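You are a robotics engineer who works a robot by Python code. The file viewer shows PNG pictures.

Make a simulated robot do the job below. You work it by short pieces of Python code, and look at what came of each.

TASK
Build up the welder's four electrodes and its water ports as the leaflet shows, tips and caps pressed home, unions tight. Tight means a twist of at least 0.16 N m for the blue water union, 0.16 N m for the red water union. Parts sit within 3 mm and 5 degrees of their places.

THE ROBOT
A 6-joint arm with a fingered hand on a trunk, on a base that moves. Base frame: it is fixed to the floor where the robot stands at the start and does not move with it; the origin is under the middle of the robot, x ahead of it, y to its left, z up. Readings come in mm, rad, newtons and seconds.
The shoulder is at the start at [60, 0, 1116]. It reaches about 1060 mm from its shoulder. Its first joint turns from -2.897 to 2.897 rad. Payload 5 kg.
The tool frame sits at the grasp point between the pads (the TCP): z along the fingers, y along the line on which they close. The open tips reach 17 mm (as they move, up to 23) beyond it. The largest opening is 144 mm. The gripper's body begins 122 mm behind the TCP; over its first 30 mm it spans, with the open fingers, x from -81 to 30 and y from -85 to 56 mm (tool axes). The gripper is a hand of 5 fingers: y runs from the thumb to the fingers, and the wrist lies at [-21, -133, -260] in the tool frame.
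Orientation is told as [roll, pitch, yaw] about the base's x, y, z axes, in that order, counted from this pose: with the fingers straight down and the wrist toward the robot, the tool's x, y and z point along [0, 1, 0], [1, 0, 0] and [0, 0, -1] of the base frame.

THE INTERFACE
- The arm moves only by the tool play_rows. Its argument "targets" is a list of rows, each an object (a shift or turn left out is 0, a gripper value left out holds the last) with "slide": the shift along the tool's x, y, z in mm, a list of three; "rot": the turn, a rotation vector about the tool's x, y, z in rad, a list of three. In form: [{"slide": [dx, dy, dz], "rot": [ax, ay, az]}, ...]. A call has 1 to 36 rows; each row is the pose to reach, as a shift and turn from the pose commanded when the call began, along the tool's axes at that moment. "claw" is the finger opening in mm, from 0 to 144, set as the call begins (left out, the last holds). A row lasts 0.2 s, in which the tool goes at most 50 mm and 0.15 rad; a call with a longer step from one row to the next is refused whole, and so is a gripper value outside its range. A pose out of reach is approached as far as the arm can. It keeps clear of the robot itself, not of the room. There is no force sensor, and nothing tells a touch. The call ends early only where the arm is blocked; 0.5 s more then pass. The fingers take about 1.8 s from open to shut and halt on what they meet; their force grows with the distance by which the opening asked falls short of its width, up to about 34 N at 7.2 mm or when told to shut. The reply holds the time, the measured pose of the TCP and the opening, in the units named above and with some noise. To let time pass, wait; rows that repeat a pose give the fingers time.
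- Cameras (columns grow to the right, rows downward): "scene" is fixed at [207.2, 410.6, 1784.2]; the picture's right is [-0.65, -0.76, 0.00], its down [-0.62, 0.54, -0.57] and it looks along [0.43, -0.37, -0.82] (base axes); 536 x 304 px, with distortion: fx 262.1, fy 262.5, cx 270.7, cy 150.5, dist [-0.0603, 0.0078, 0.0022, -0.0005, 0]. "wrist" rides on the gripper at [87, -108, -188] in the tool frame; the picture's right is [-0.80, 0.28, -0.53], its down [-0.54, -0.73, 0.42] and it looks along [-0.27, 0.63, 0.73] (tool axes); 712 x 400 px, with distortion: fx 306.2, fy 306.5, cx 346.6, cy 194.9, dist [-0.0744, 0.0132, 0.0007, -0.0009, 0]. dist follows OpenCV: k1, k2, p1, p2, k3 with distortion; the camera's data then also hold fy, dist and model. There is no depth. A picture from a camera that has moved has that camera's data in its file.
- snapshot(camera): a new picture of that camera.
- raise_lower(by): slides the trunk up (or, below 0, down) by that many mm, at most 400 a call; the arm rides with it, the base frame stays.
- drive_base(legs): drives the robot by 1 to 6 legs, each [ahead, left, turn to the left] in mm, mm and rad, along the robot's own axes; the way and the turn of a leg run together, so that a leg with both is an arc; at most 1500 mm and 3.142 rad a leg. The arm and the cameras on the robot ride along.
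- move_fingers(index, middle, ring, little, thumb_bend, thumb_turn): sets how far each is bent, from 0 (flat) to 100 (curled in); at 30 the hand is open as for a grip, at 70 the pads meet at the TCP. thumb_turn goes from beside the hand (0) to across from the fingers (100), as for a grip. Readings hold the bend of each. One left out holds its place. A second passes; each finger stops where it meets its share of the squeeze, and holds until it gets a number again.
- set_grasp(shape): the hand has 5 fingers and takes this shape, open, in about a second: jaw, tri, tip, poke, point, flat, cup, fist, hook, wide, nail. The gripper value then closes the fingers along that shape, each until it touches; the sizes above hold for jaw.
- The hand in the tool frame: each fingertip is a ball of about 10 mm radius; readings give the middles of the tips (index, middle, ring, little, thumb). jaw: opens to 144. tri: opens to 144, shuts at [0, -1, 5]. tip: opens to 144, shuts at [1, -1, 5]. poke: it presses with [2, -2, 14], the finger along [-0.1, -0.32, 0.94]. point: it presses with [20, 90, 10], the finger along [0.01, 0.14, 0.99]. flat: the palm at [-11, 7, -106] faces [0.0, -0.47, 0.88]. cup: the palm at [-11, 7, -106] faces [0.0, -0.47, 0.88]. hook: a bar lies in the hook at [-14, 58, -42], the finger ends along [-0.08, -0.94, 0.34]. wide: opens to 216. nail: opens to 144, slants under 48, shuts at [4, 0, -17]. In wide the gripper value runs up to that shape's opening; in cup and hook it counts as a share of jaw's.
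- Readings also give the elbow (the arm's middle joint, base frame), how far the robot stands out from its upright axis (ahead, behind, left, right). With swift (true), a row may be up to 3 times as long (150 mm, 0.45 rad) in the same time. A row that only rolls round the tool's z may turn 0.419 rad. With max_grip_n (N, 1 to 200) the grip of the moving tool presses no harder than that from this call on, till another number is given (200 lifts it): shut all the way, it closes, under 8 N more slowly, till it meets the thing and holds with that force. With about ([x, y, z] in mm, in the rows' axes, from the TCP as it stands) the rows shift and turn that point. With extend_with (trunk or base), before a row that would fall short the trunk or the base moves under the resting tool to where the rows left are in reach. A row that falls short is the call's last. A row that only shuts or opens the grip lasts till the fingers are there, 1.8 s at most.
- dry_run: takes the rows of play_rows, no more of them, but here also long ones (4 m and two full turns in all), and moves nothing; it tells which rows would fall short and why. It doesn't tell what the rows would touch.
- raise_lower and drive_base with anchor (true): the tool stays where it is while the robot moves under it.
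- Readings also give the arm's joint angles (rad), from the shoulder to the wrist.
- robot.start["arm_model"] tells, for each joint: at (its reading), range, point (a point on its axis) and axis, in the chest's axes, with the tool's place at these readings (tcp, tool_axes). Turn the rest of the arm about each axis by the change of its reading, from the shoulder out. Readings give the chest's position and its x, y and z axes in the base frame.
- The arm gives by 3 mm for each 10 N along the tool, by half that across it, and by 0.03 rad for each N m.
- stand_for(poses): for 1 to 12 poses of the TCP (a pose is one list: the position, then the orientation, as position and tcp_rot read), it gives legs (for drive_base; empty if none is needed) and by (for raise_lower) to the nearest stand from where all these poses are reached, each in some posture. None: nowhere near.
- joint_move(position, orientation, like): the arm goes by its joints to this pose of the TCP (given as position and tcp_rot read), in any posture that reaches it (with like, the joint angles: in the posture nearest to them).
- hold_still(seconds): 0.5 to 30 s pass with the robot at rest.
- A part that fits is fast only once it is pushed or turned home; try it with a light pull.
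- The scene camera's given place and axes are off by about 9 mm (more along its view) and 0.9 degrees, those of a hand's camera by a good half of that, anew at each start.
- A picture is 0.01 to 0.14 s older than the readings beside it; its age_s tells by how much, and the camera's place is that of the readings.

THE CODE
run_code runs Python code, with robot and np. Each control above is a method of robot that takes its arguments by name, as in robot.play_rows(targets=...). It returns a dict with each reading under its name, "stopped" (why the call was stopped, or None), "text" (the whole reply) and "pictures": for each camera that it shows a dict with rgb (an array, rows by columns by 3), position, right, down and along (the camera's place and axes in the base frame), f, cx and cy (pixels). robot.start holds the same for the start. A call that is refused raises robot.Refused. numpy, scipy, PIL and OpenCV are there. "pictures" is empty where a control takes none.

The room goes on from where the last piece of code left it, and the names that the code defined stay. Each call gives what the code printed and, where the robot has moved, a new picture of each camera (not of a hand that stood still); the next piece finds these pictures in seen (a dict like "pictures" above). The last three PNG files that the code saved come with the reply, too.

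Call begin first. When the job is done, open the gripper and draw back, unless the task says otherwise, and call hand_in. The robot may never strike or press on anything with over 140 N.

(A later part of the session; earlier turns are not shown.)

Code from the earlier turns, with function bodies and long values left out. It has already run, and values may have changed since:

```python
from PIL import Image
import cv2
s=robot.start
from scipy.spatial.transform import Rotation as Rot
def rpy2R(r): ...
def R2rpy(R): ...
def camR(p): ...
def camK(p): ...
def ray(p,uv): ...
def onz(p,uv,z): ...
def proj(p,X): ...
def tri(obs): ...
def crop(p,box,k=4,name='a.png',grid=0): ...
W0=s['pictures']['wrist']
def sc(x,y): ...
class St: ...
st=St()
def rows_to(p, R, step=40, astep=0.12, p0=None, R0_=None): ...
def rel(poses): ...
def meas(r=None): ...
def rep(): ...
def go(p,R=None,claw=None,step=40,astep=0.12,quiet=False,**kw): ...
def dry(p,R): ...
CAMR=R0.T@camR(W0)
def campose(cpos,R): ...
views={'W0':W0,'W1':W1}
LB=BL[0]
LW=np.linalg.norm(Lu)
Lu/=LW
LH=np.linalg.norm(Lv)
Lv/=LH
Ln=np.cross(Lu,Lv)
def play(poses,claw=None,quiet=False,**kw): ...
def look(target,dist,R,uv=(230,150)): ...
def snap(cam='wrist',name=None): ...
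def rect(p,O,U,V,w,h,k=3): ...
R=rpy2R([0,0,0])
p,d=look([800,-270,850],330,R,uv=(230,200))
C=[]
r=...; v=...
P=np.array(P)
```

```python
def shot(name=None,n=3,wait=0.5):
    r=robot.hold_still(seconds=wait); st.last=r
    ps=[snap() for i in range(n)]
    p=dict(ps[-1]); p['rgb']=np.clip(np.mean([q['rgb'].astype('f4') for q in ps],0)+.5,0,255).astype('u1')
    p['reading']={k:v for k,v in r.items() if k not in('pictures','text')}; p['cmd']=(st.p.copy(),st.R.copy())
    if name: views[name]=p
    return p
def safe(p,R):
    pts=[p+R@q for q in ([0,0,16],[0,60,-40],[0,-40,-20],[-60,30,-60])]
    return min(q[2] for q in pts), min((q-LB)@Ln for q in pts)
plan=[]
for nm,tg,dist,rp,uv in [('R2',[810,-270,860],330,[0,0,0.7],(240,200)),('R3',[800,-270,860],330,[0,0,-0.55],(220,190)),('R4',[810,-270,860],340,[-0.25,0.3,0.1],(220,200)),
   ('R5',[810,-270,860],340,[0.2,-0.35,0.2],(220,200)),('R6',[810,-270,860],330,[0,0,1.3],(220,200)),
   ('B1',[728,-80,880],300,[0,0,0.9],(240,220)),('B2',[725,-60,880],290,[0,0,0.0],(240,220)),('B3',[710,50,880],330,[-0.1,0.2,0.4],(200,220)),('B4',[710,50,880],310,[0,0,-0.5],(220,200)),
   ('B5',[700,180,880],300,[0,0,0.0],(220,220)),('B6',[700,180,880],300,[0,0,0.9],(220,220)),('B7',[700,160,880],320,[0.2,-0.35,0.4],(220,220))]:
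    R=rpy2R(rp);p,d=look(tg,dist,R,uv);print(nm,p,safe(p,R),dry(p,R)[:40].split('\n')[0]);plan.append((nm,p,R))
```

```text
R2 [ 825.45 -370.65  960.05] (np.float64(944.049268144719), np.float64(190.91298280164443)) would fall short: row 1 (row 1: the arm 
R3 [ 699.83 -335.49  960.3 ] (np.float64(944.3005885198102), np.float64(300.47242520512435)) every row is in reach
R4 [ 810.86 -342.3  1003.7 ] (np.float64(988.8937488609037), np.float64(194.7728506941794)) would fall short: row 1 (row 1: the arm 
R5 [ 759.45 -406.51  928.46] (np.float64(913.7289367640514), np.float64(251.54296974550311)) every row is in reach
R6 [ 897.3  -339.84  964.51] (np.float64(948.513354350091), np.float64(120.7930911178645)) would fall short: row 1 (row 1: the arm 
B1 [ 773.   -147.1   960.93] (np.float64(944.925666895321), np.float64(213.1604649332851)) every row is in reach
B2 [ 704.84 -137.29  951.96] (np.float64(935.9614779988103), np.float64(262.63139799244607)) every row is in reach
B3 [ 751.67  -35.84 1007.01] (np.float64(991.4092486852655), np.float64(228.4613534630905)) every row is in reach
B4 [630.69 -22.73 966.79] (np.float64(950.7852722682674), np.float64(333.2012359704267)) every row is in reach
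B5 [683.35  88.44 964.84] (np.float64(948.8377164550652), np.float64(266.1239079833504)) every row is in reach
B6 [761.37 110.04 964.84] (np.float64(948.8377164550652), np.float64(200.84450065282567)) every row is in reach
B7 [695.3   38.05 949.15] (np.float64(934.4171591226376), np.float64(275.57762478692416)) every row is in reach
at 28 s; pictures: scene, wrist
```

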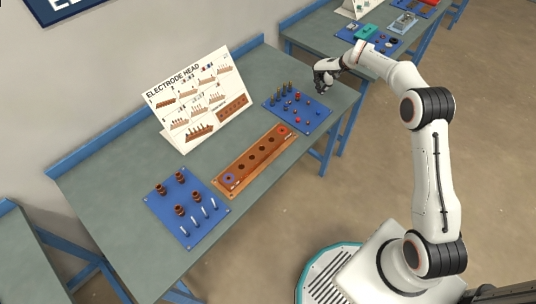

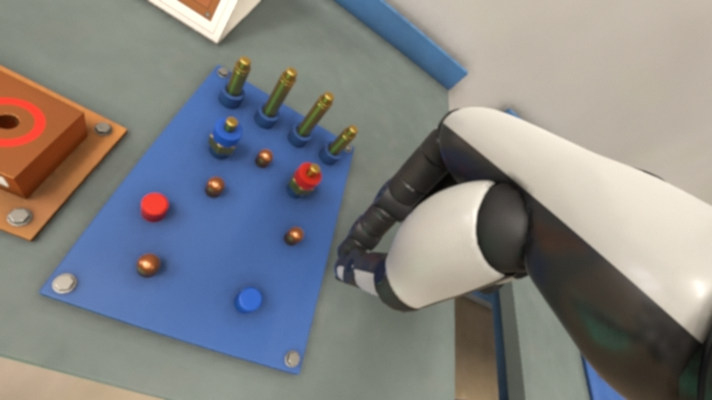

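```python
from scipy.optimize import least_squares
am=s['arm_model'];AT=np.array(am['at']);RG=np.array(am['range']);PT=np.array(am['point']);AX=np.array(am['axis'])
def fk(q):
    p=np.array(am['tcp']);R=np.array(am['tool_axes']).T
    for i in range(6,-1,-1):
        if i==2: continue
        Q=Rot.from_rotvec(AX[i]/np.linalg.norm(AX[i])*(q[i]-AT[i])).as_matrix();p=PT[i]+Q@(p-PT[i]);R=Q@R
    return p,R
def ik(p,R,chest,q0):
    idx=[0,1,3,4,5,6]
    def f(x):
        q=np.zeros(7);q[idx]=x;a,B=fk(q);return np.r_[a+chest-p,300*Rot.from_matrix(B@R.T).as_rotvec()]
    o=least_squares(f,np.clip(np.array(q0)[idx],RG[idx,0]+1e-3,RG[idx,1]-1e-3),bounds=(RG[idx,0],RG[idx,1]),max_nfev=60);q=np.zeros(7);q[idx]=o.x;return q,np.linalg.norm(o.fun)
r=st.last;a,B=fk(r['joint angles']);print(a+r['chest position'],r['position'],R2rpy(B))
q0=np.array([0,.5,0,1.5,0,.8,-.9])
for chest in ([120,30,1000],[120,30,930],[80,30,980]):
  print(chest)
  for nm,p,yaws in [('blue',[690,216,905],(-1,0,1)),('red',[731,-104,905],(-1,0,1)),('mid',[710,56,900],(0,.5)),('shank',[905,-350,990],(-.4,0,.3)),('holder',[835,480,980],(0,.5)),('tube',[600,330,900],(0,.5))]:
    for y in yaws:
        q,e=ik(np.array(p),rpy2R([0,0,y]),np.array(chest),q0);print('  ',nm,y,q,round(e,1))
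```

```text
[ 750.11 -364.49  952.02] [750.1, -365.1, 951.0] [0. 0. 0.]
[120, 30, 1000]
   blue -1 [-0.6   0.27  0.    1.81 -1.11  1.4   1.51] 0.0
   blue 0 [-0.41  0.01  0.    2.13 -0.71  0.54  0.72] 0.0
   blue 1 [-0.14  0.14  0.    1.97  0.54  0.84 -1.59] 0.0
   red -1 [ 0.07  0.15  0.    1.97 -1.    0.89  1.19] 0.0
   red 0 [ 0.36  0.11  0.    2.02  0.37  0.52 -0.88] 0.0
   red 1 [ 0.48  0.4   0.    1.62  0.33  1.37 -2.18] 0.0
   mid 0 [-0.01 -0.02  0.    2.17 -0.12  0.39 -0.07] 0.0
   mid 0.5 [ 0.13  0.06  0.    2.08  0.55  0.66 -1.34] 0.0
   shank -0.4 [ 0.53  0.78  0.    0.82 -0.18  1.05 -0.45] 0.0
   shank 0 [ 0.6   0.95  0.    0.54  0.01  1.33 -1.04] 0.0
   shank 0.3 [ 0.63  1.14  0.    0.21  0.02  1.63 -1.41] 14.3
   holder 0 [-0.69  0.72  0.    0.94 -0.79  1.18  0.53] 0.0
   holder 0.5 [-0.59  0.66  0.    1.04 -0.32  0.93 -0.12] 0.0
   tube 0 [-0.77 -0.01  0.    2.16 -0.97  0.75  1.13] 0.0
   tube 0.5 [-0.61 -0.06  0.    2.22 -0.29  0.4   0.16] 0.0
[120, 30, 930]
   blue -1 [-0.6   0.2   0.    1.72 -1.13  1.56  1.35] 0.0
   blue 0 [-0.41 -0.06  0.    2.03 -0.61  0.72  0.51] 0.0
   blue 1 [-0.14  0.07  0.    1.88  0.39  1.   -1.48] 0.0
   red -1 [ 0.07  0.08  0.    1.87 -0.95  1.04  1.  ] 0.0
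   red 0 [ 0.36  0.03  0.    1.92  0.2   0.7  -0.79] 0.0
   red 1 [ 0.48  0.35  0.    1.53  0.23  1.52 -2.13] 0.0
   mid 0 [-0.01 -0.1   0.    2.07 -0.17  0.6  -0.13] 0.0
   mid 0.5 [ 0.13 -0.01  0.    1.99  0.36  0.83 -1.21] 0.0
   shank -0.4 [ 0.53  0.86  0.    0.51 -0.29  1.33 -0.52] 0.0
   shank 0 [ 0.6   1.04  0.    0.21 -0.11  1.58 -1.05] 11.1
   shank 0.3 [ 0.63  1.05  0.    0.21  0.    1.68 -1.39] 32.2
   holder 0 [-0.69  0.75  0.    0.72 -0.82  1.39  0.36] 0.0
   holder 0.5 [-0.59  0.68  0.    0.85 -0.38  1.14 -0.2 ] 0.0
   tube 0 [-0.77 -0.09  0.    2.07 -0.88  0.91  0.91] 0.0
   tube 0.5 [-0.61 -0.14  0.    2.12 -0.28  0.61  0.04] 0.0
[80, 30, 980]
   blue -1 [-0.56  0.33  0.    1.67 -1.11  1.45  1.41] 0.0
   blue 0 [-0.38  0.09  0.    1.99 -0.62  0.58  0.58] 0.0
   blue 1 [-0.12  0.22  0.    1.82  0.47  0.92 -1.55] 0.0
   red -1 [ 0.07  0.23  0.    1.81 -0.98  0.96  1.11] 0.0
   red 0 [ 0.33  0.18  0.    1.87  0.26  0.58 -0.78] 0.0
   red 1 [ 0.45  0.48  0.    1.45  0.28  1.43 -2.11] 0.0
   mid 0 [-0.01  0.06  0.    2.03 -0.13  0.47 -0.1 ] 0.0
   mid 0.5 [ 0.12  0.14  0.    1.93  0.46  0.72 -1.26] 0.0
   shank -0.4 [ 0.5   1.1   0.    0.21 -0.33  1.4  -0.5 ] 2.8
   shank 0 [ 0.57  1.12  0.    0.21 -0.07  1.45 -0.99] 19.9
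   shank 0.3 [ 0.6   1.13  0.    0.21  0.05  1.55 -1.35] 41.1
   holder 0 [-0.65  0.89  0.    0.61 -0.79  1.34  0.35] 0.0
   holder 0.5 [-0.56  0.81  0.    0.74 -0.34  1.1  -0.23] 0.0
   tube 0 [-0.71  0.04  0.    2.05 -0.9   0.75  0.99] 0.0
   tube 0.5 [-0.55  0.    0.    2.1  -0.2   0.46 -0.  ] 0.0
at 28 s; pictures: none, as the robot has not moved
```

```python
go([750,-365,1060],quiet=True);go([580,-200,1170],rpy2R([0,0,0]))
r=robot.raise_lower(by=-125);print(r['text'])
r=robot.drive_base(legs=[[150,30,0]]);print(r['text'])
r=robot.hold_still(seconds=1);st.last=r;print(r['text'])
```

```text
t 31.2 pos [ 578.5 -199.8 1170.5] err [-1.5  0.2  0.5] rot err(mrad) [ 0. -0.  5.] w 0.0
t: 33.3
position: [579.9, -200.2, 1044.5]
tcp_rot: [0.0, 0.002, 0.005]
width: 0.0
shape: tip
bend: [70.0, 100.0, 100.0, 100.0, 71.0, 100.0]
fingertips: [[3.2, 5.1, 6.3], [-11.6, -2.8, -83.4], [-36.2, -6.7, -92.9], [-52.0, -8.5, -100.4], [-1.3, -8.7, 3.4]]
joint angles: [0.524, -0.01, 0.0, 1.777, 0.154, 0.984, -0.983]
elbow: [88.0, -16.1, 1347.2]
trunk travel left (down, up): [-400.0, 190.0]
robot x, y, heading: [1.2, -2.1, 0.004]
stands out: [641.0, 319.0, 319.0, 319.0]
chest position: [0.9, 0.4, 992.6]
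chest axes: [[1.0, 0.0, -0.0007], [0.0, 1.0, 0.0001], [0.0007, -0.0001, 1.0]]
t: 35.0
position: [729.3, -172.9, 1045.8]
tcp_rot: [0.0, 0.002, 0.001]
width: 0.0
shape: tip
bend: [70.0, 100.0, 100.0, 100.0, 71.0, 100.0]
fingertips: [[3.2, 5.1, 6.3], [-11.6, -2.8, -83.4], [-36.2, -6.7, -92.9], [-52.0, -8.5, -100.4], [-1.3, -8.7, 3.4]]
joint angles: [0.524, -0.01, 0.0, 1.778, 0.154, 0.983, -0.983]
elbow: [242.6, 16.1, 1345.6]
trunk travel left (down, up): [-402.0, 188.0]
robot x, y, heading: [155.8, 29.2, -0.004]
stands out: [641.0, 319.0, 319.0, 319.0]
chest position: [151.9, 30.3, 993.1]
chest axes: [[1.0, -0.0033, -0.0008], [0.0033, 1.0, 0.0001], [0.0008, -0.0001, 1.0]]
t: 36.0
position: [729.2, -172.9, 1046.1]
tcp_rot: [0.0, 0.0, 0.001]
width: 0.0
shape: tip
bend: [70.0, 100.0, 100.0, 100.0, 71.0, 100.0]
fingertips: [[3.2, 5.1, 6.3], [-11.6, -2.8, -83.4], [-36.2, -6.7, -92.9], [-52.0, -8.5, -100.4], [-1.3, -8.7, 3.4]]
joint angles: [0.524, -0.012, 0.0, 1.778, 0.155, 0.983, -0.983]
elbow: [242.6, 16.1, 1345.6]
trunk travel left (down, up): [-402.0, 188.0]
robot x, y, heading: [155.9, 29.2, -0.004]
stands out: [641.0, 319.0, 319.0, 319.0]
chest position: [151.8, 30.3, 993.1]
chest axes: [[1.0, -0.0033, -0.0007], [0.0033, 1.0, 0.0001], [0.0007, -0.0001, 1.0]]
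at 36 s; pictures: scene, wrist
```

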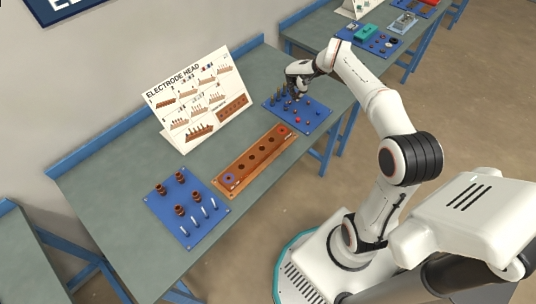

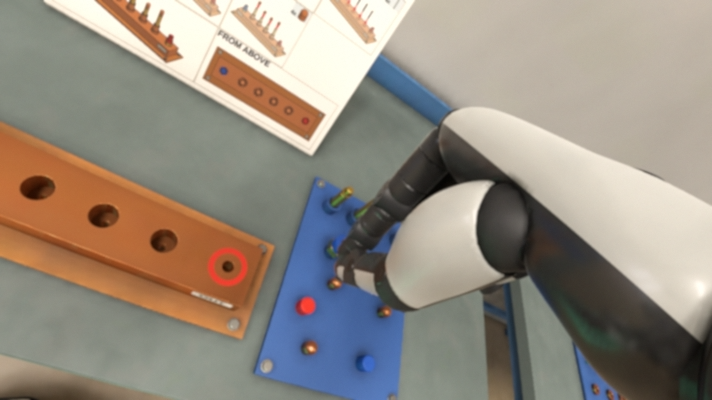

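```python
st.p,st.R=meas()
def travel(p,R,zs=1000,claw=None,quiet=True):
    p=np.array(p,float); z=max(zs,p[2]) if np.linalg.norm(p[:2]-st.p[:2])>5 else max(p[2],st.p[2])
    poses=[];a=st.p.copy();Ra=st.R
    if a[2]<z-1:
        b=np.r_[a[:2],z];poses+=rows_to(b,Ra,30,p0=a,R0_=Ra);a=b
    b=np.r_[p[:2],z];poses+=rows_to(b,R,40,0.12,p0=a,R0_=Ra);a=b
    if z>p[2]+.1: poses+=rows_to(p,R,25,p0=a,R0_=R)
    return play(poses,claw,quiet)
def sheet(ims,name,cols=2):
    h,w=ims[0].shape[:2];rows=(len(ims)+cols-1)//cols;S=np.zeros((rows*h,cols*w,3),'u1')
    for i,m in enumerate(ims): S[i//cols*h:i//cols*h+m.shape[0],i%cols*w:i%cols*w+m.shape[1]]=m[:h,:w]
    Image.fromarray(S).save(name)
plan=[]
for nm,tg,dist,rp,uv in [('R1',[800,-270,850],330,[0,0,0],(230,200)),('R2',[810,-270,860],330,[0,0,0.7],(240,200)),('R3',[800,-270,860],330,[0,0,-0.55],(220,190)),('R4',[810,-270,860],330,[-0.2,0.25,0.0],(220,200)),
   ('R5',[810,-270,860],350,[0.2,-0.35,0.2],(220,200)),('R6',[810,-270,860],330,[0,0,-1.1],(220,200))]:
    R=rpy2R(rp);p,d=look(tg,dist,R,uv);t=dry(p,R);print(nm,p,safe(p,R),t[:22])
    if t.startswith('every'):
        travel(p,R,zs=990);v=shot(nm);rep()
sheet([views[k]['rgb'] for k in views if k[0]=='R'],'a.png')
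```

```text
R1 [ 751.5  -364.96  952.42] (np.float64(936.4235802133742), np.float64(243.2833507087611)) every row is in reach

t 39.0 pos [ 751.7 -363.3  949.7] err [ 0.2   1.66 -2.72] rot err(mrad) [0. 0. 1.] w 0.0
R2 [ 825.45 -370.65  960.05] (np.float64(944.049268144719), np.float64(190.91298280164443)) every row is in reach

t 42.3 pos [ 824.7 -370.2  959.8] err [-0.75  0.45 -0.25] rot err(mrad) [-2.33  5.88 -1.01] w 0.0
R3 [ 699.83 -335.49  960.3 ] (np.float64(944.3005885198102), np.float64(300.47242520512435)) every row is in reach

t 46.3 pos [ 698.1 -335.7  958.3] err [-1.73 -0.21 -2.  ] rot err(mrad) [-3.6  -0.14  3.  ] w 0.0
R4 [ 797.82 -349.99  989.91] (np.float64(974.712531645293), np.float64(202.88948800949754)) every row is in reach

t 48.6 pos [ 797.5 -349.7  988. ] err [-0.32  0.29 -2.  ] rot err(mrad) [-1.94 -1.   -2.51] w 0.0
R5 [ 752.76 -410.14  934.95] (np.float64(920.2214208950599), np.float64(260.7800913001048)) every row is in reach

t 51.5 pos [ 753.2 -410.7  930.8] err [ 0.44 -0.56 -4.15] rot err(mrad) [ 1.45  2.33 -2.32] w 0.0
R6 [ 698.45 -277.47  964.51] (np.float64(948.513354350091), np.float64(314.3933768945964)) every row is in reach

t 55.6 pos [ 699.3 -276.7  962.6] err [ 0.85  0.77 -1.91] rot err(mrad) [-1.77 -3.14 -3.  ] w 0.0
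at 56 s; pictures: scene, wrist, a.png
```

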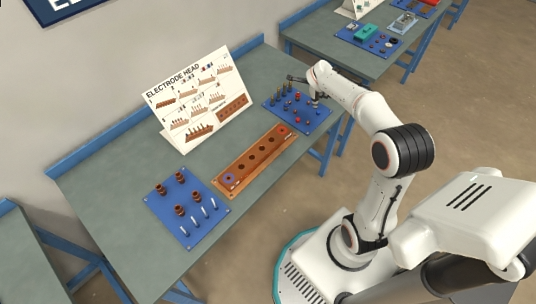

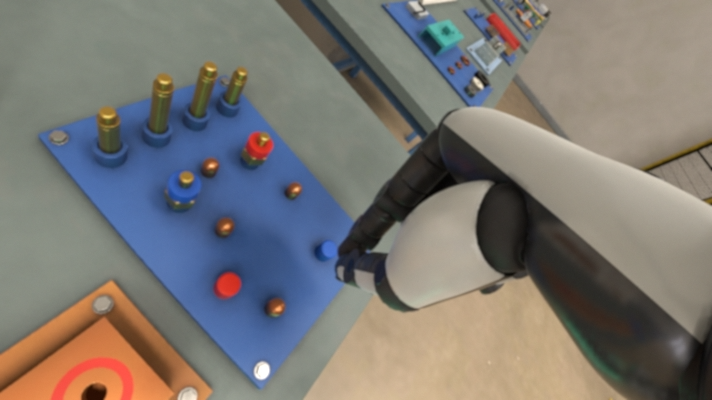

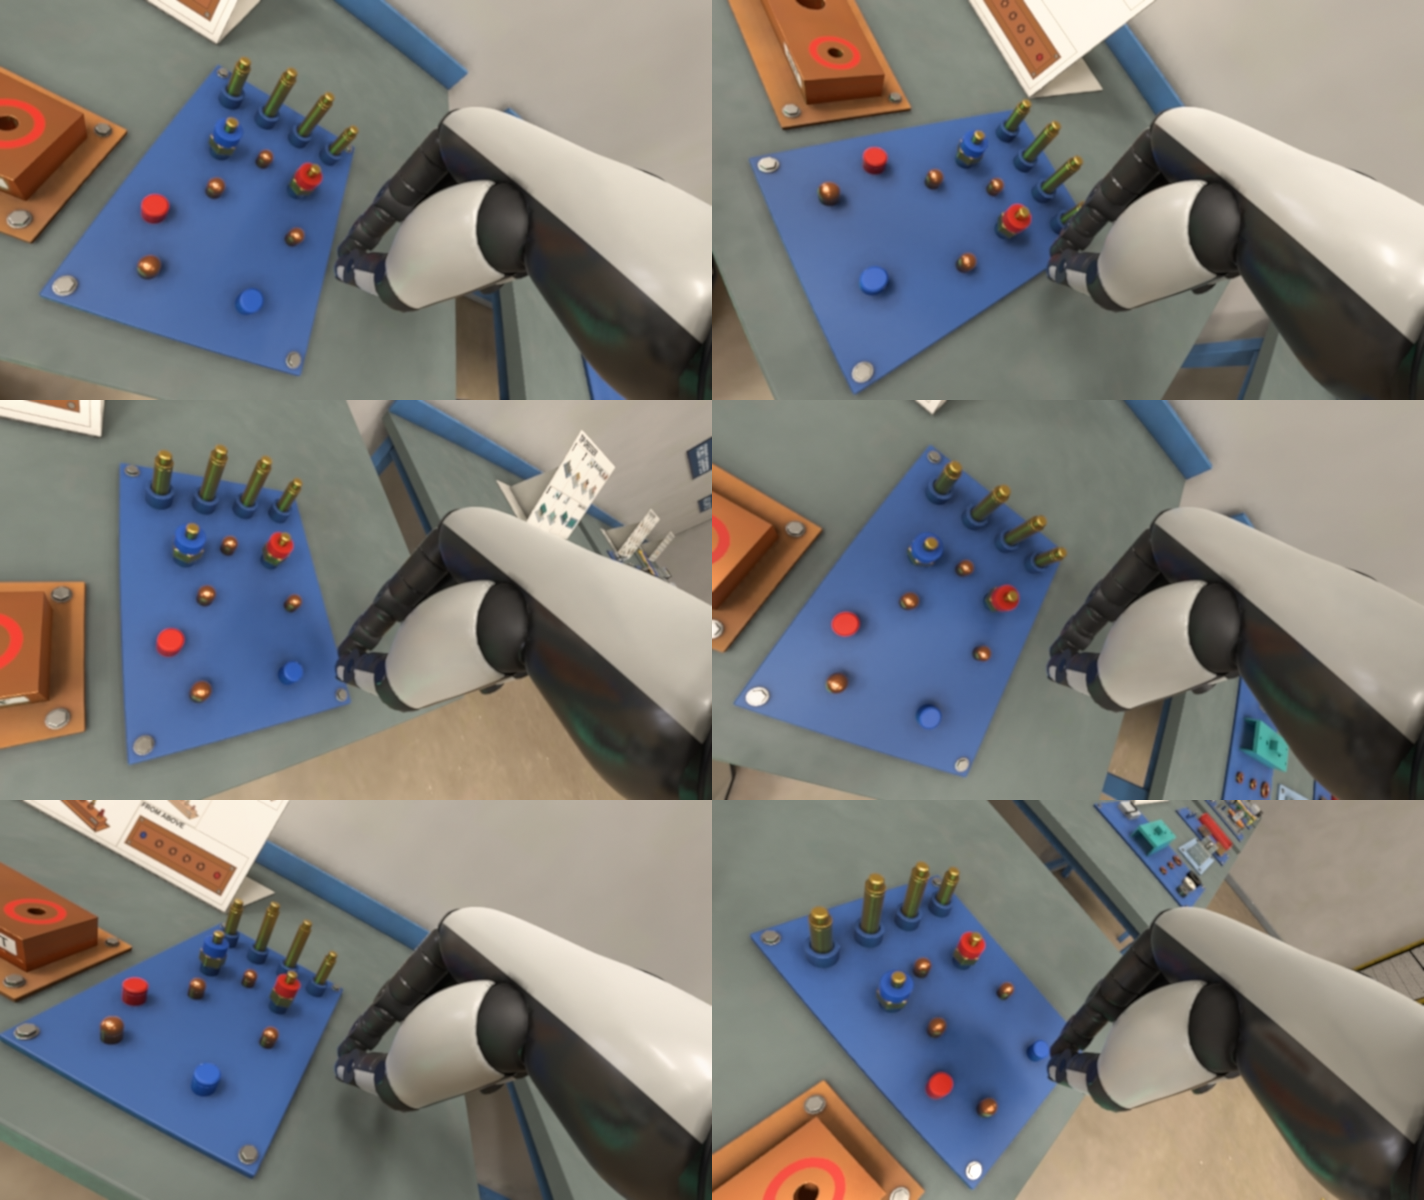

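```python
for nm,tg,dist,rp,uv in [('B1',[728,-80,880],300,[0,0,0.9],(240,220)),('B2',[725,-60,880],290,[0,0,0.0],(240,220)),('B3',[710,40,880],310,[-0.15,0.3,0.4],(230,220)),('B4',[710,50,880],300,[0,0,-0.6],(220,200)),
   ('B5',[700,180,880],290,[0,0,0.0],(230,220)),('B6',[700,180,880],300,[0,0,1.0],(230,220)),('B7',[700,120,880],320,[0.2,-0.35,0.4],(220,200)),('B8',[700,130,880],300,[-0.15,0.3,-0.3],(230,210))]:
    R=rpy2R(rp);p,d=look(tg,dist,R,uv);t=dry(p,R);print(nm,p,safe(p,R),t[:22])
    if t.startswith('every'):
        travel(p,R,zs=1000);v=shot(nm);rep()
sheet([views[k]['rgb'] for k in views if k[0]=='B'],'a.png')
for nm,tg,dist,rp,uv in [('T1',[720,400,870],340,[0,0,0.0],(220,200)),('T2',[730,400,870],340,[0,0,0.7],(220,210)),('T3',[730,400,870],330,[0,0,1.4],(220,200)),('T4',[720,400,870],330,[-0.2,0.25,0.5],(220,200)),
   ('T5',[720,400,870],380,[0.1,-0.35,0.7],(220,200)),('T6',[650,400,870],330,[0,0,-0.4],(220,200))]:
    R=rpy2R(rp);p,d=look(tg,dist,R,uv);t=dry(p,R);print(nm,p,safe(p,R),t[:22])
    if t.startswith('every') and safe(p,R)[0]>940 and safe(p,R)[1]>60:
        travel(p,R,zs=1010);v=shot(nm);rep()
sheet([views[k]['rgb'] for k in views if k[0]=='T'],'b.png')
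```

```text
B1 [ 773.   -147.1   960.93] (np.float64(944.925666895321), np.float64(213.1604649332851)) every row is in reach

t 60.7 pos [ 774.  -148.1  960.5] err [ 1.   -1.   -0.43] rot err(mrad) [-1.6   7.65  0.98] w 0.0
B2 [ 704.84 -137.29  951.96] (np.float64(935.9614779988103), np.float64(262.63139799244607)) every row is in reach

t 64.7 pos [ 706.8 -138.   951.4] err [ 1.96 -0.71 -0.56] rot err(mrad) [-4.    2.01 -3.  ] w 0.0
B3 [743.36 -21.4  986.34] (np.float64(971.2244110631344), np.float64(220.18113483250661)) every row is in reach

t 67.3 pos [744.4 -18.5 984.7] err [ 1.04  2.9  -1.64] rot err(mrad) [ 0.6   3.51 -6.59] w 0.0
B4 [627.9  -16.65 957.92] (np.float64(941.9212312273555), np.float64(334.24268627899875)) every row is in reach

t 70.5 pos [629.2 -14.7 957. ] err [ 1.3   1.95 -0.92] rot err(mrad) [ 0.  0. -1.] w 0.0
B5 [683.66  95.58 953.98] (np.float64(937.9786833800081), np.float64(260.15355896547516)) every row is in reach

t 73.9 pos [681.3  94.8 950.4] err [-2.36 -0.78 -3.58] rot err(mrad) [0. 3. 0.] w 0.0
B6 [759.82 117.08 963.01] (np.float64(947.0124310827671), np.float64(199.1434877932156)) every row is in reach

t 77.5 pos [760.4 117.9 959.3] err [ 0.58  0.82 -3.71] rot err(mrad) [ 0.3  -1.38 -0.  ] w 0.0
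B7 [689.23 -14.06 935.47] (np.float64(920.7439685020344), np.float64(279.5565169855617)) every row is in reach

t 80.6 pos [690.8 -13.1 933.1] err [ 1.57  0.96 -2.37] rot err(mrad) [ 1.34  1.65 -1.32] w 0.0
B8 [678.33  56.76 976.11] (np.float64(960.9934552803207), np.float64(264.1517695737663)) every row is in reach

t 84.1 pos [679.3  58.6 974.7] err [ 0.97  1.84 -1.41] rot err(mrad) [-1.5  -1.63  0.29] w 0.0
T1 [671.45 296.72 983.38] (np.float64(967.3773953910029), np.float64(265.42308754404394)) every row is in reach

t 87.2 pos [672.  299.4 981.6] err [ 0.55  2.68 -1.78] rot err(mrad) [ 0.  1. -2.] w 0.0
T2 [761.62 298.87 987.44] (np.float64(971.4402687765578), np.float64(196.3642285471474)) every row is in reach

t 90.3 pos [764.6 298.9 984.8] err [ 2.98  0.03 -2.64] rot err(mrad) [-2.94 -1.16 -2.  ] w 0.0
T3 [823.84 339.22 974.51] (np.float64(958.513354350091), np.float64(126.60010585254739)) every row is in reach

t 93.1 pos [826.7 340.2 973. ] err [ 2.86  0.98 -1.51] rot err(mrad) [ 4.93 -0.85 -2.  ] w 0.0
T4 [747.66 323.96 999.91] (np.float64(984.712531645293), np.float64(195.51667889901537)) every row is in reach

t 96.1 pos [749.  325.1 997.3] err [ 1.34  1.14 -2.61] rot err(mrad) [-3.03 -0.51 -2.26] w 0.0
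T5 [712.81 237.66 976.28] (np.float64(961.3298405525233), np.float64(254.03608781310302)) every row is in reach

t 98.8 pos [714.4 239.4 975.7] err [ 1.59  1.74 -0.58] rot err(mrad) [-4.24 -2.26 -3.71] w 0.0
T6 [569.49 322.42 974.51] (np.float64(958.513354350091), np.float64(355.19169730356435)) every row is in reach

t 102.9 pos [569.6 324.6 973. ] err [ 0.11  2.18 -1.51] rot err(mrad) [ 1.46 -1.7   3.  ] w 0.0
at 103 s; pictures: scene, wrist, a.png, b.png
```

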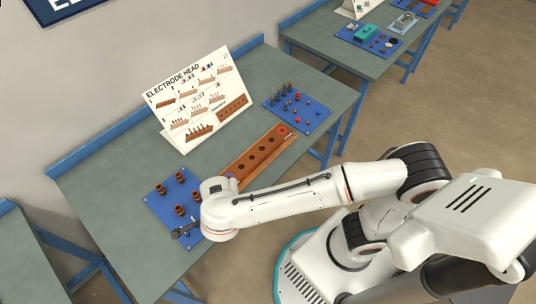

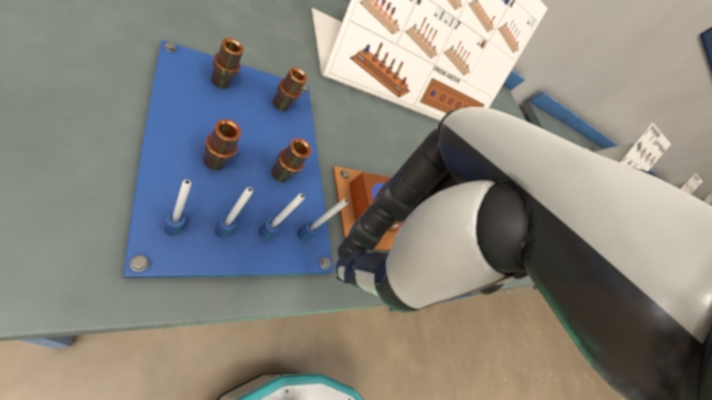

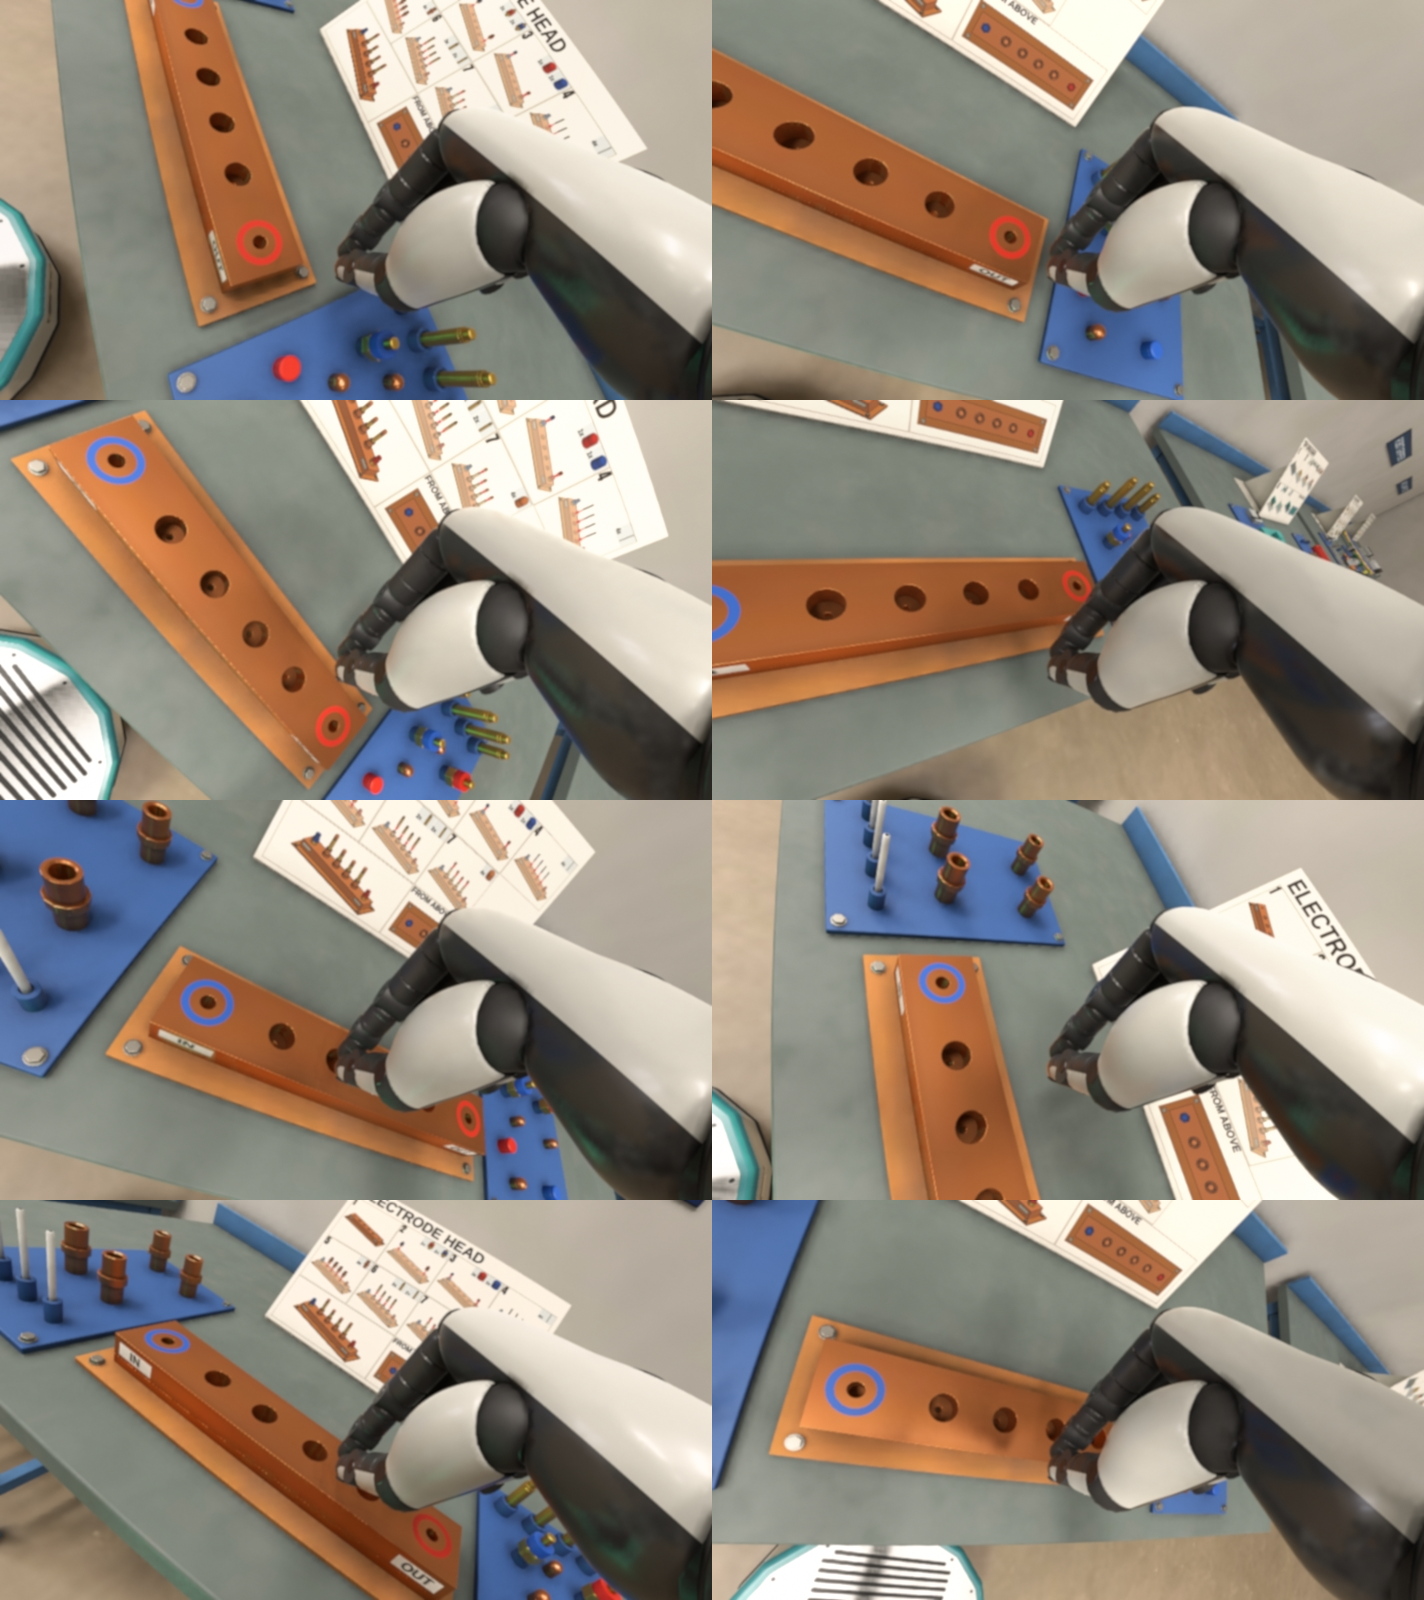

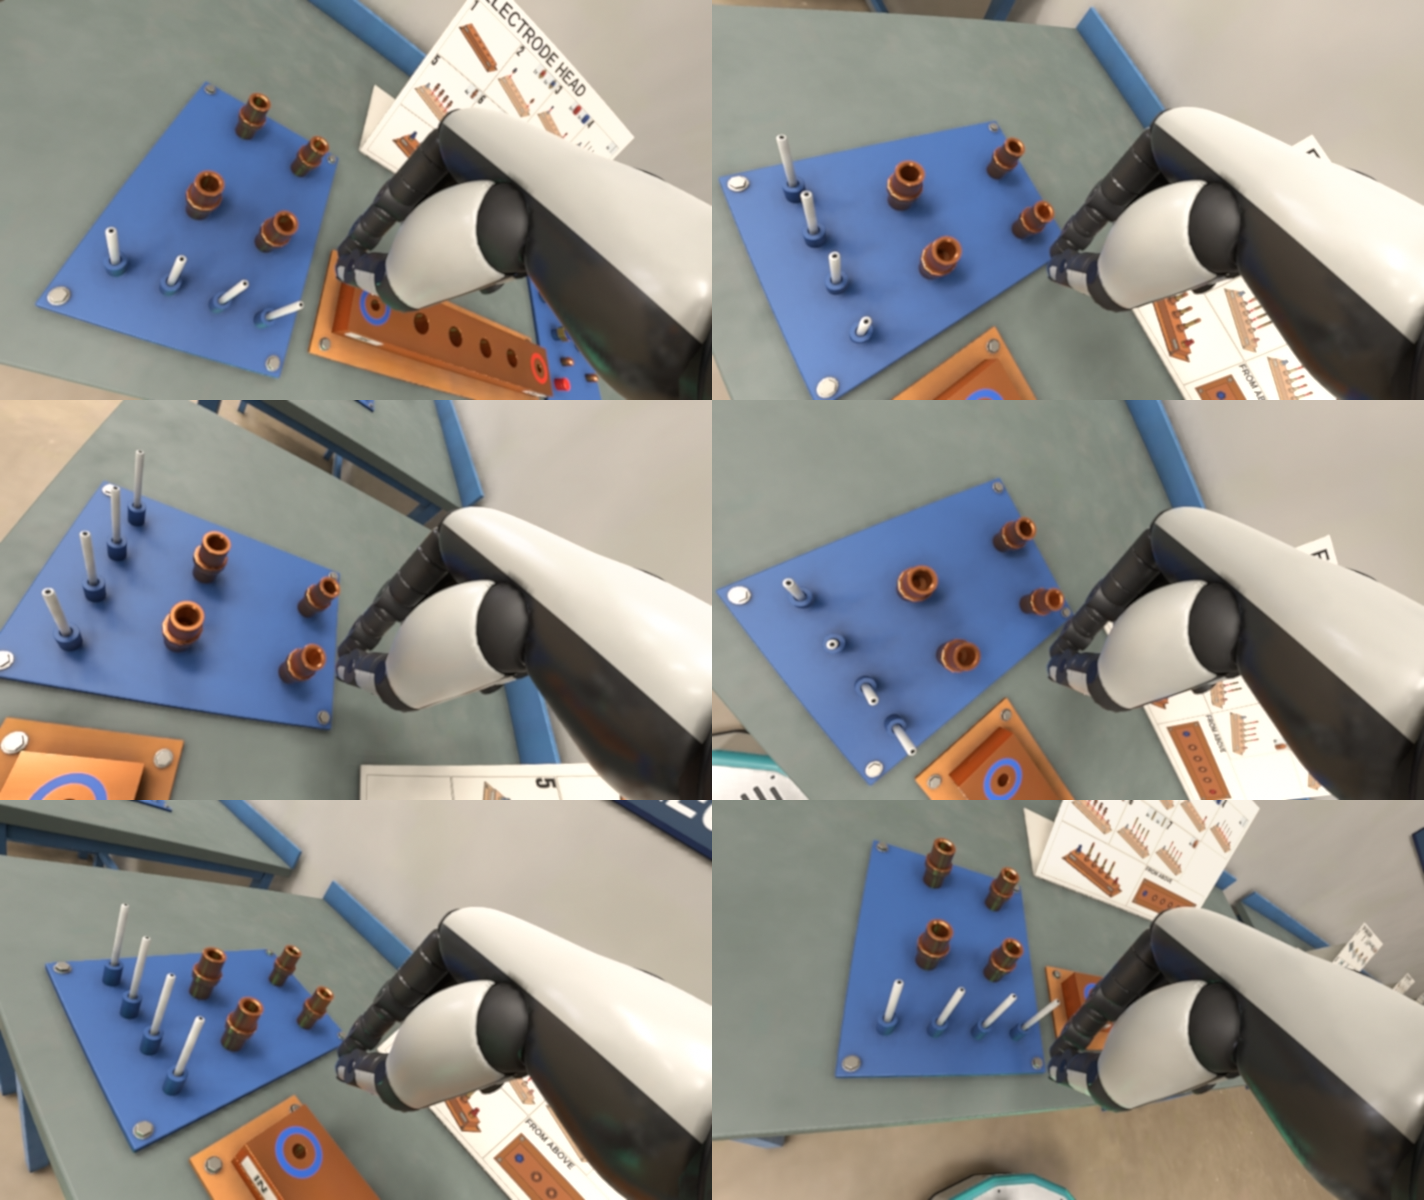

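```python
txt='''
sA R1 64,285 R2 55,164 R3 143,345 R4 45,296 R5 26,230 R6 262,369 B1 186,382 B2 340,352
sB R1 293,359 R2 150,371 R3 342,294 R4 250,364 R5 248,354
sC R1 223,73 R3 132,70 R4 222,56 R6 58,137
capR R1 154,205 R2 163,156 R3 170,240 R4 133,223 R5 135,185 R6 228,284 B1 289,369
capB R1 251,299 R2 162,277 R3 293,271 R4 218,317 R5 206,273 R6 328,249
unB R1 231,122 R2 267,135 R3 192,128 R4 220,143 R5 219,133 R6 186,177
unR R1 314,169 R2 311,210 R3 286,137 R4 301,196 R5 293,175 R6 264,138
s1 R1 244,62 R2 314,103 R3 164,56 R4 243,67 R5 238,101 R6 108,113
s2 R1 290,73 R2 342,126 R3 221,51 R4 292,91 R5 274,104 R6 163,79
s3 R1 328,97 R2 365,161 R3 265,62 R4 329,122 R5 307,123 R6 209,67
s4 R1 353,130 R3 296,83 R4 349,153 R5 332,154 R6 241,71
t1 R1 149,265 R2 117,192 R3 201,291 R4 125,283 R5 112,229 R6 275,307
t2 R1 215,187 R2 221,178 R3 206,195 R4 197,201 R5 196,188 R6 225,227
t3 R1 264,158 R2 283,186 R3 229,145 R4 252,167 R5 249,178 R6 210,167
t4 R1 294,236 R2 254,263 R3 293,203 R4 270,253 R5 269,237 R6 293,190
pR R1 7,122 R2 123,52 R5 36,111 B1 259,241 B2 298,236 B3 332,325 B4 364,185 B5 468,319 B7 431,334
pB B3 116,60 B5 207,202 B6 230,182 B7 167,141 B8 143,189 T1 375,303 T4 290,379 T5 298,351
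h1 B1 196,36 B3 170,129 B4 114,205 B5 282,236 B6 244,255 B7 217,178 B8 231,207
h2 B1 207,76 B2 81,135 B3 214,183 B4 197,198 B6 259,327 B7 264,214 B8 292,220
h3 B1 222,122 B2 158,171 B3 255,233 B4 263,193 B7 315,250
h4 B1 237,173 B2 227,204 B3 293,278 B4 316,189
u1 T1 111,231 T2 69,137 T3 139,52 T4 76,183 T5 125,106 T6 187,182
u2 T1 182,259 T2 94,193 T3 116,88 T4 119,244 T5 147,138 T6 250,189
u3 T1 244,283 T2 122,256 T3 85,134 T4 162,301 T5 172,175 T6 301,196
u4 T1 300,305 T2 155,321 T3 47,192 T4 200,351 T5 201,219 T6 346,202
o1 T1 209,182 T2 197,171 T3 217,143 T4 211,179 T5 213,155 T6 227,128
o2 T1 286,222 T2 236,249 T3 187,215 T4 254,256 T5 250,205 T6 301,148 B5 62,70 B6 246,60
o3 T1 260,101 T2 304,146 T3 329,185 T4 313,128 T5 292,150 T6 233,45
o4 T1 320,145 T2 332,210 T3 314,256 T4 341,200 T5 325,192 T6 297,74
TA T1 58,295 T2 26,183 T3 108,89 T4 26,195 T5 62,167 T6 139,263
TB T1 272,363 T2 115,386 T4 161,369 T5 143,328 T6 325,263 B5 35,255 B6 126,119 B7 28,136
TC T1 210,88 T2 282,127 T4 286,87 T6 170,46
kA B3 38,67 B5 133,246 B6 166,167 B7 97,160 B8 82,242 T1 325,344 T3 13,342 T4 223,381 T5 213,365
kB B3 145,26 B5 186,160 B8 115,131 T2 281,345 T3 163,358 T4 294,315
kC R1 19,218 R2 78,110 R3 57,318 R5 13,180 R6 187,396 B1 208,303 B2 302,303 B3 309,373 B5 466,367
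kD R1 102,128 R2 183,97 R3 61,193 R4 82,129 R5 111,142 R6 103,304 B1 302,271
'''
obs={}
for l in txt.strip().split('\n'):
    w=l.split();obs[w[0]]=[(w[i],np.array(eval(w[i+1]),float)) for i in range(1,len(w),2)]
vn=sorted({v for o in obs.values() for v,_ in o});names=list(obs)
X0=np.array([tri([(views[v],uv) for v,uv in obs[n]])[0] for n in names])
K1,K2,P1,P2,_=W0['dist'];FX,FY,CX,CY=W0['f'],W0['fy'],W0['cx'],W0['cy']
def pc(c):
    x=c[...,0]/c[...,2];y=c[...,1]/c[...,2];r2=x*x+y*y;g=1+K1*r2+K2*r2*r2
    return np.stack([FX*(x*g+2*P1*x*y+P2*(r2+2*x*x))+CX,FY*(y*g+P1*(r2+2*y*y)+2*P2*x*y)+CY],-1)
def rv(a): return cv2.Rodrigues(np.array(a,float))[0]
# nominal camera in tool frame, from readings
Ts=[(rpy2R(views[v]['reading']['tcp_rot']).T@(views[v]['position']-views[v]['reading']['position']), rpy2R(views[v]['reading']['tcp_rot']).T@camR(views[v])) for v in vn]
CP=np.mean([t[0] for t in Ts],0);CR=Rot.from_matrix([t[1] for t in Ts]).mean().as_matrix();print(CP,np.std([t[0] for t in Ts],0));print(CR*100)
def toolof(v):
    R=camR(v)@CR.T; return np.array(v['position'])-R@CP,R
TP={v:toolof(views[v]) for v in vn}
def cam_from(tp,he,dv=np.zeros(6)):
    p,R=tp;p=p+dv[:3];R=rv(dv[3:]/1000)@R
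    return p+R@(CP+he[:3]),R@CR@rv(he[3:]/1000)
def res(x):
    he=x[:6];dv=x[6:6+6*len(vn)].reshape(-1,6);X=x[6+6*len(vn):].reshape(-1,3);cams={v:cam_from(TP[v],he,dv[i]) for i,v in enumerate(vn)}
    out=[]
    for j,n in enumerate(names):
        for v,uv in obs[n]:
            c,R=cams[v];out.append((pc((X[j]-c)@R)-uv)/0.6)
    return np.r_[np.concatenate(out),(dv/[.5,.5,.5,1.5,1.5,1.5]).ravel(),he/[5,5,5,10,10,10]]
o=least_squares(res,np.r_[np.zeros(6+6*len(vn)),X0.ravel()],loss='soft_l1')
HE=o.x[:6];DV=dict(zip(vn,o.x[6:6+6*len(vn)].reshape(-1,6)));L=dict(zip(names,o.x[6+6*len(vn):].reshape(-1,3)))
cov=np.linalg.inv(o.jac.T@o.jac);print('HE',HE,np.sqrt(np.diag(cov))[:6]);print('rms',np.sqrt(np.mean(o.fun[:-6*len(vn)-6]**2))*.6);print(np.array(list(DV.values())))
for n in L: print(n,L[n])
```

```text
[  87.98 -107.4  -189.07] [0.91 0.89 0.53]
[[-79.63 -54.26 -26.75]
 [ 28.44 -72.6   62.62]
 [-53.39  42.26  73.24]]
HE [ 5.09 -8.7  -0.74  4.57  2.65 -0.15] [0.57 0.63 0.85 1.83 1.67 1.14]
rms 0.5094008109798788
[[-0.53 -0.87 -0.75 -0.5   0.13  0.42]
 [ 0.12 -0.02  0.21 -0.09  0.04 -0.09]
 [ 0.12  0.02 -0.02  0.45 -0.1   0.37]
 [-0.21 -0.53  0.01 -0.05  0.13 -0.6 ]
 [-0.02  0.5   0.27  0.44  0.13  0.2 ]
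 [-0.87  0.16 -0.15  0.13  0.39 -0.16]
 [-0.03 -0.41  0.01 -0.64 -0.14  0.24]
 [ 0.03 -0.02 -0.13 -0.3  -0.03  0.12]
 [ 0.48 -0.67 -0.07 -0.3  -0.45  0.24]
 [ 0.29 -0.52 -0.2  -0.46 -0.53 -0.  ]
 [-0.27  0.3  -0.08  0.49 -0.35 -0.46]
 [-0.32  2.21  0.05 -0.06  0.5  -0.04]
 [ 0.15  0.37  0.29  0.93  0.46  0.  ]
 [ 0.    0.24  0.37  0.53 -0.06 -0.02]
 [ 0.82 -0.09 -0.25 -0.68  0.16  0.69]
 [-0.84  0.09 -0.64  0.14  0.76  0.24]
 [ 1.01  0.67  0.38  0.91 -0.3  -0.88]
 [-0.04 -0.14  0.41  0.33 -0.14 -0.23]
 [-0.09 -0.09  0.3   0.4  -0.24 -0.01]
 [ 0.27 -0.06 -0.33 -1.01 -0.01  0.07]]
sA [ 661.29 -201.62  860.28]
sB [ 684.05 -383.43  859.8 ]
sC [ 927.51 -168.43  859.75]
capR [ 738.98 -215.59  874.63]
capB [ 709.17 -322.27  874.9 ]
unB [ 829.85 -224.73  908.86]
unR [ 840.88 -314.3   908.07]
s1 [ 895.62 -196.34  920.91]
s2 [ 901.76 -240.68  939.56]
s3 [ 908.2  -285.59  938.91]
s4 [ 913.13 -329.92  919.46]
t1 [ 697.14 -240.63  868.22]
t2 [ 785.76 -244.54  868.07]
t3 [ 847.9  -266.55  867.41]
t4 [ 786.14 -335.04  866.63]
pR [ 729.55 -106.25  890.29]
pB [689.11 211.33 890.  ]
h1 [697.5  141.56 890.72]
h2 [705.    82.34 890.32]
h3 [713.16  22.97 890.2 ]
h4 [720.21 -36.61 890.76]
u1 [614.22 448.15 949.56]
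u2 [620.11 403.58 950.32]
u3 [625.71 358.83 949.98]
u4 [631.18 313.91 950.15]
o1 [698.13 423.82 916.91]
o2 [703.74 346.82 918.24]
o3 [815.49 435.49 919.48]
o4 [815.49 353.78 918.77]
TA [577.15 467.81 860.  ]
TB [600.03 286.61 860.86]
TC [845.33 501.72 858.23]
kA [637.14 239.37 858.36]
kB [732.61 251.42 858.28]
kC [ 685.82 -147.03  858.43]
kD [ 780.41 -135.34  859.22]
at 103 s; pictures: none, as the robot has not moved
```

```python
def V(v,dv=None,he=None):
    if isinstance(v,str):
        dv=DV.get(v) if dv is None else dv; v=views[v]
    c,R=cam_from(toolof(v),HE if he is None else he,np.zeros(6) if dv is None else dv)
    q=dict(v);q.update(position=c,right=R[:,0],down=R[:,1],along=R[:,2]);return q
ey=(L['pB']-L['pR']);ey[2]=0;ey/=np.linalg.norm(ey);ex=np.array([ey[1],-ey[0],0]);ez=np.array([0,0,1.]);BO=(L['pB']+L['pR'])/2;print(ex,BO)
for n in L: print(n,np.r_[(L[n]-BO)@ex,(L[n]-BO)@ey,L[n][2]],end='; ')
ims=[rect(V(v),BO+ey*220-ex*80,-ey,ex,440,160,3) for v in('B3','B8','B1')]
sheet(ims,'a.png',1)
def tproj(X): return pc((np.array(X,float)-CP-HE[:3])@(CR@rv(HE[3:]/1000)))
def drawtips(v,box=(300,200,420,320),k=8,name='b.png'):
    from PIL import ImageDraw
    im=crop(v,box,k,None,10);d=ImageDraw.Draw(im)
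    for i in (0,4):
        X=np.array(v['reading']['fingertips'][i]);uv=(tproj(X)-box[:2]+.5)*k;r=10*FX/((X-CP-HE[:3])@CR[:,2])*k
        d.ellipse([uv[0]-r,uv[1]-r,uv[0]+r,uv[1]+r],outline=(0,255,0))
        uv=(pc((X-CP)@CR)-box[:2]+.5)*k;d.ellipse([uv[0]-r,uv[1]-r,uv[0]+r,uv[1]+r],outline=(255,0,0))
    im.save(name)
drawtips(views['B6'])
```

```text
[0.99 0.13 0.  ] [709.33  52.54 890.14]
sA [ -79.76 -246.06  860.28]; sB [ -80.14 -429.29  859.8 ]; sC [ 188.52 -246.76  859.75]; capR [  -4.45 -269.74  874.63]; capB [ -47.5 -371.8  874.9]; unB [  84.54 -290.28  908.86]; unR [  84.17 -380.52  908.07]; s1 [ 153.36 -270.42  920.91]; s2 [ 153.86 -315.18  939.56]; s3 [ 154.57 -360.55  938.91]; s4 [ 153.86 -405.15  919.46]; t1 [ -49.12 -289.29  868.22]; t2 [  38.3  -304.36  868.07]; t3 [  97.15 -334.04  867.41]; t4 [  27.24 -394.18  866.63]; pR [  -0.   -160.07  890.29]; pB [  0.   160.07 890.  ]; h1 [ -0.49  89.8  890.72]; h2 [ -0.53  30.1  890.32]; h3 [  0.06 -29.82 890.2 ]; h4 [ -0.46 -89.82 890.76]; u1 [-44.38 404.45 949.56]; u2 [-44.16 359.49 950.32]; u3 [-44.26 314.4  949.98]; u4 [-44.51 269.15 950.15]; o1 [ 35.79 369.72 916.91]; o2 [ 31.62 292.63 918.24]; o3 [153.68 366.47 919.48]; o4 [143.37 285.42 918.77]; TA [-78.66 428.63 860.  ]; TB [-78.86 246.   860.86]; TC [191.65 428.4  858.23]; kA [-48.01 194.45 858.36]; kB [ 48.21 194.34 858.28]; kC [ -48.52 -195.    858.43]; kD [  46.79 -195.36  859.22];
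at 103 s; pictures: a.png, b.png
```

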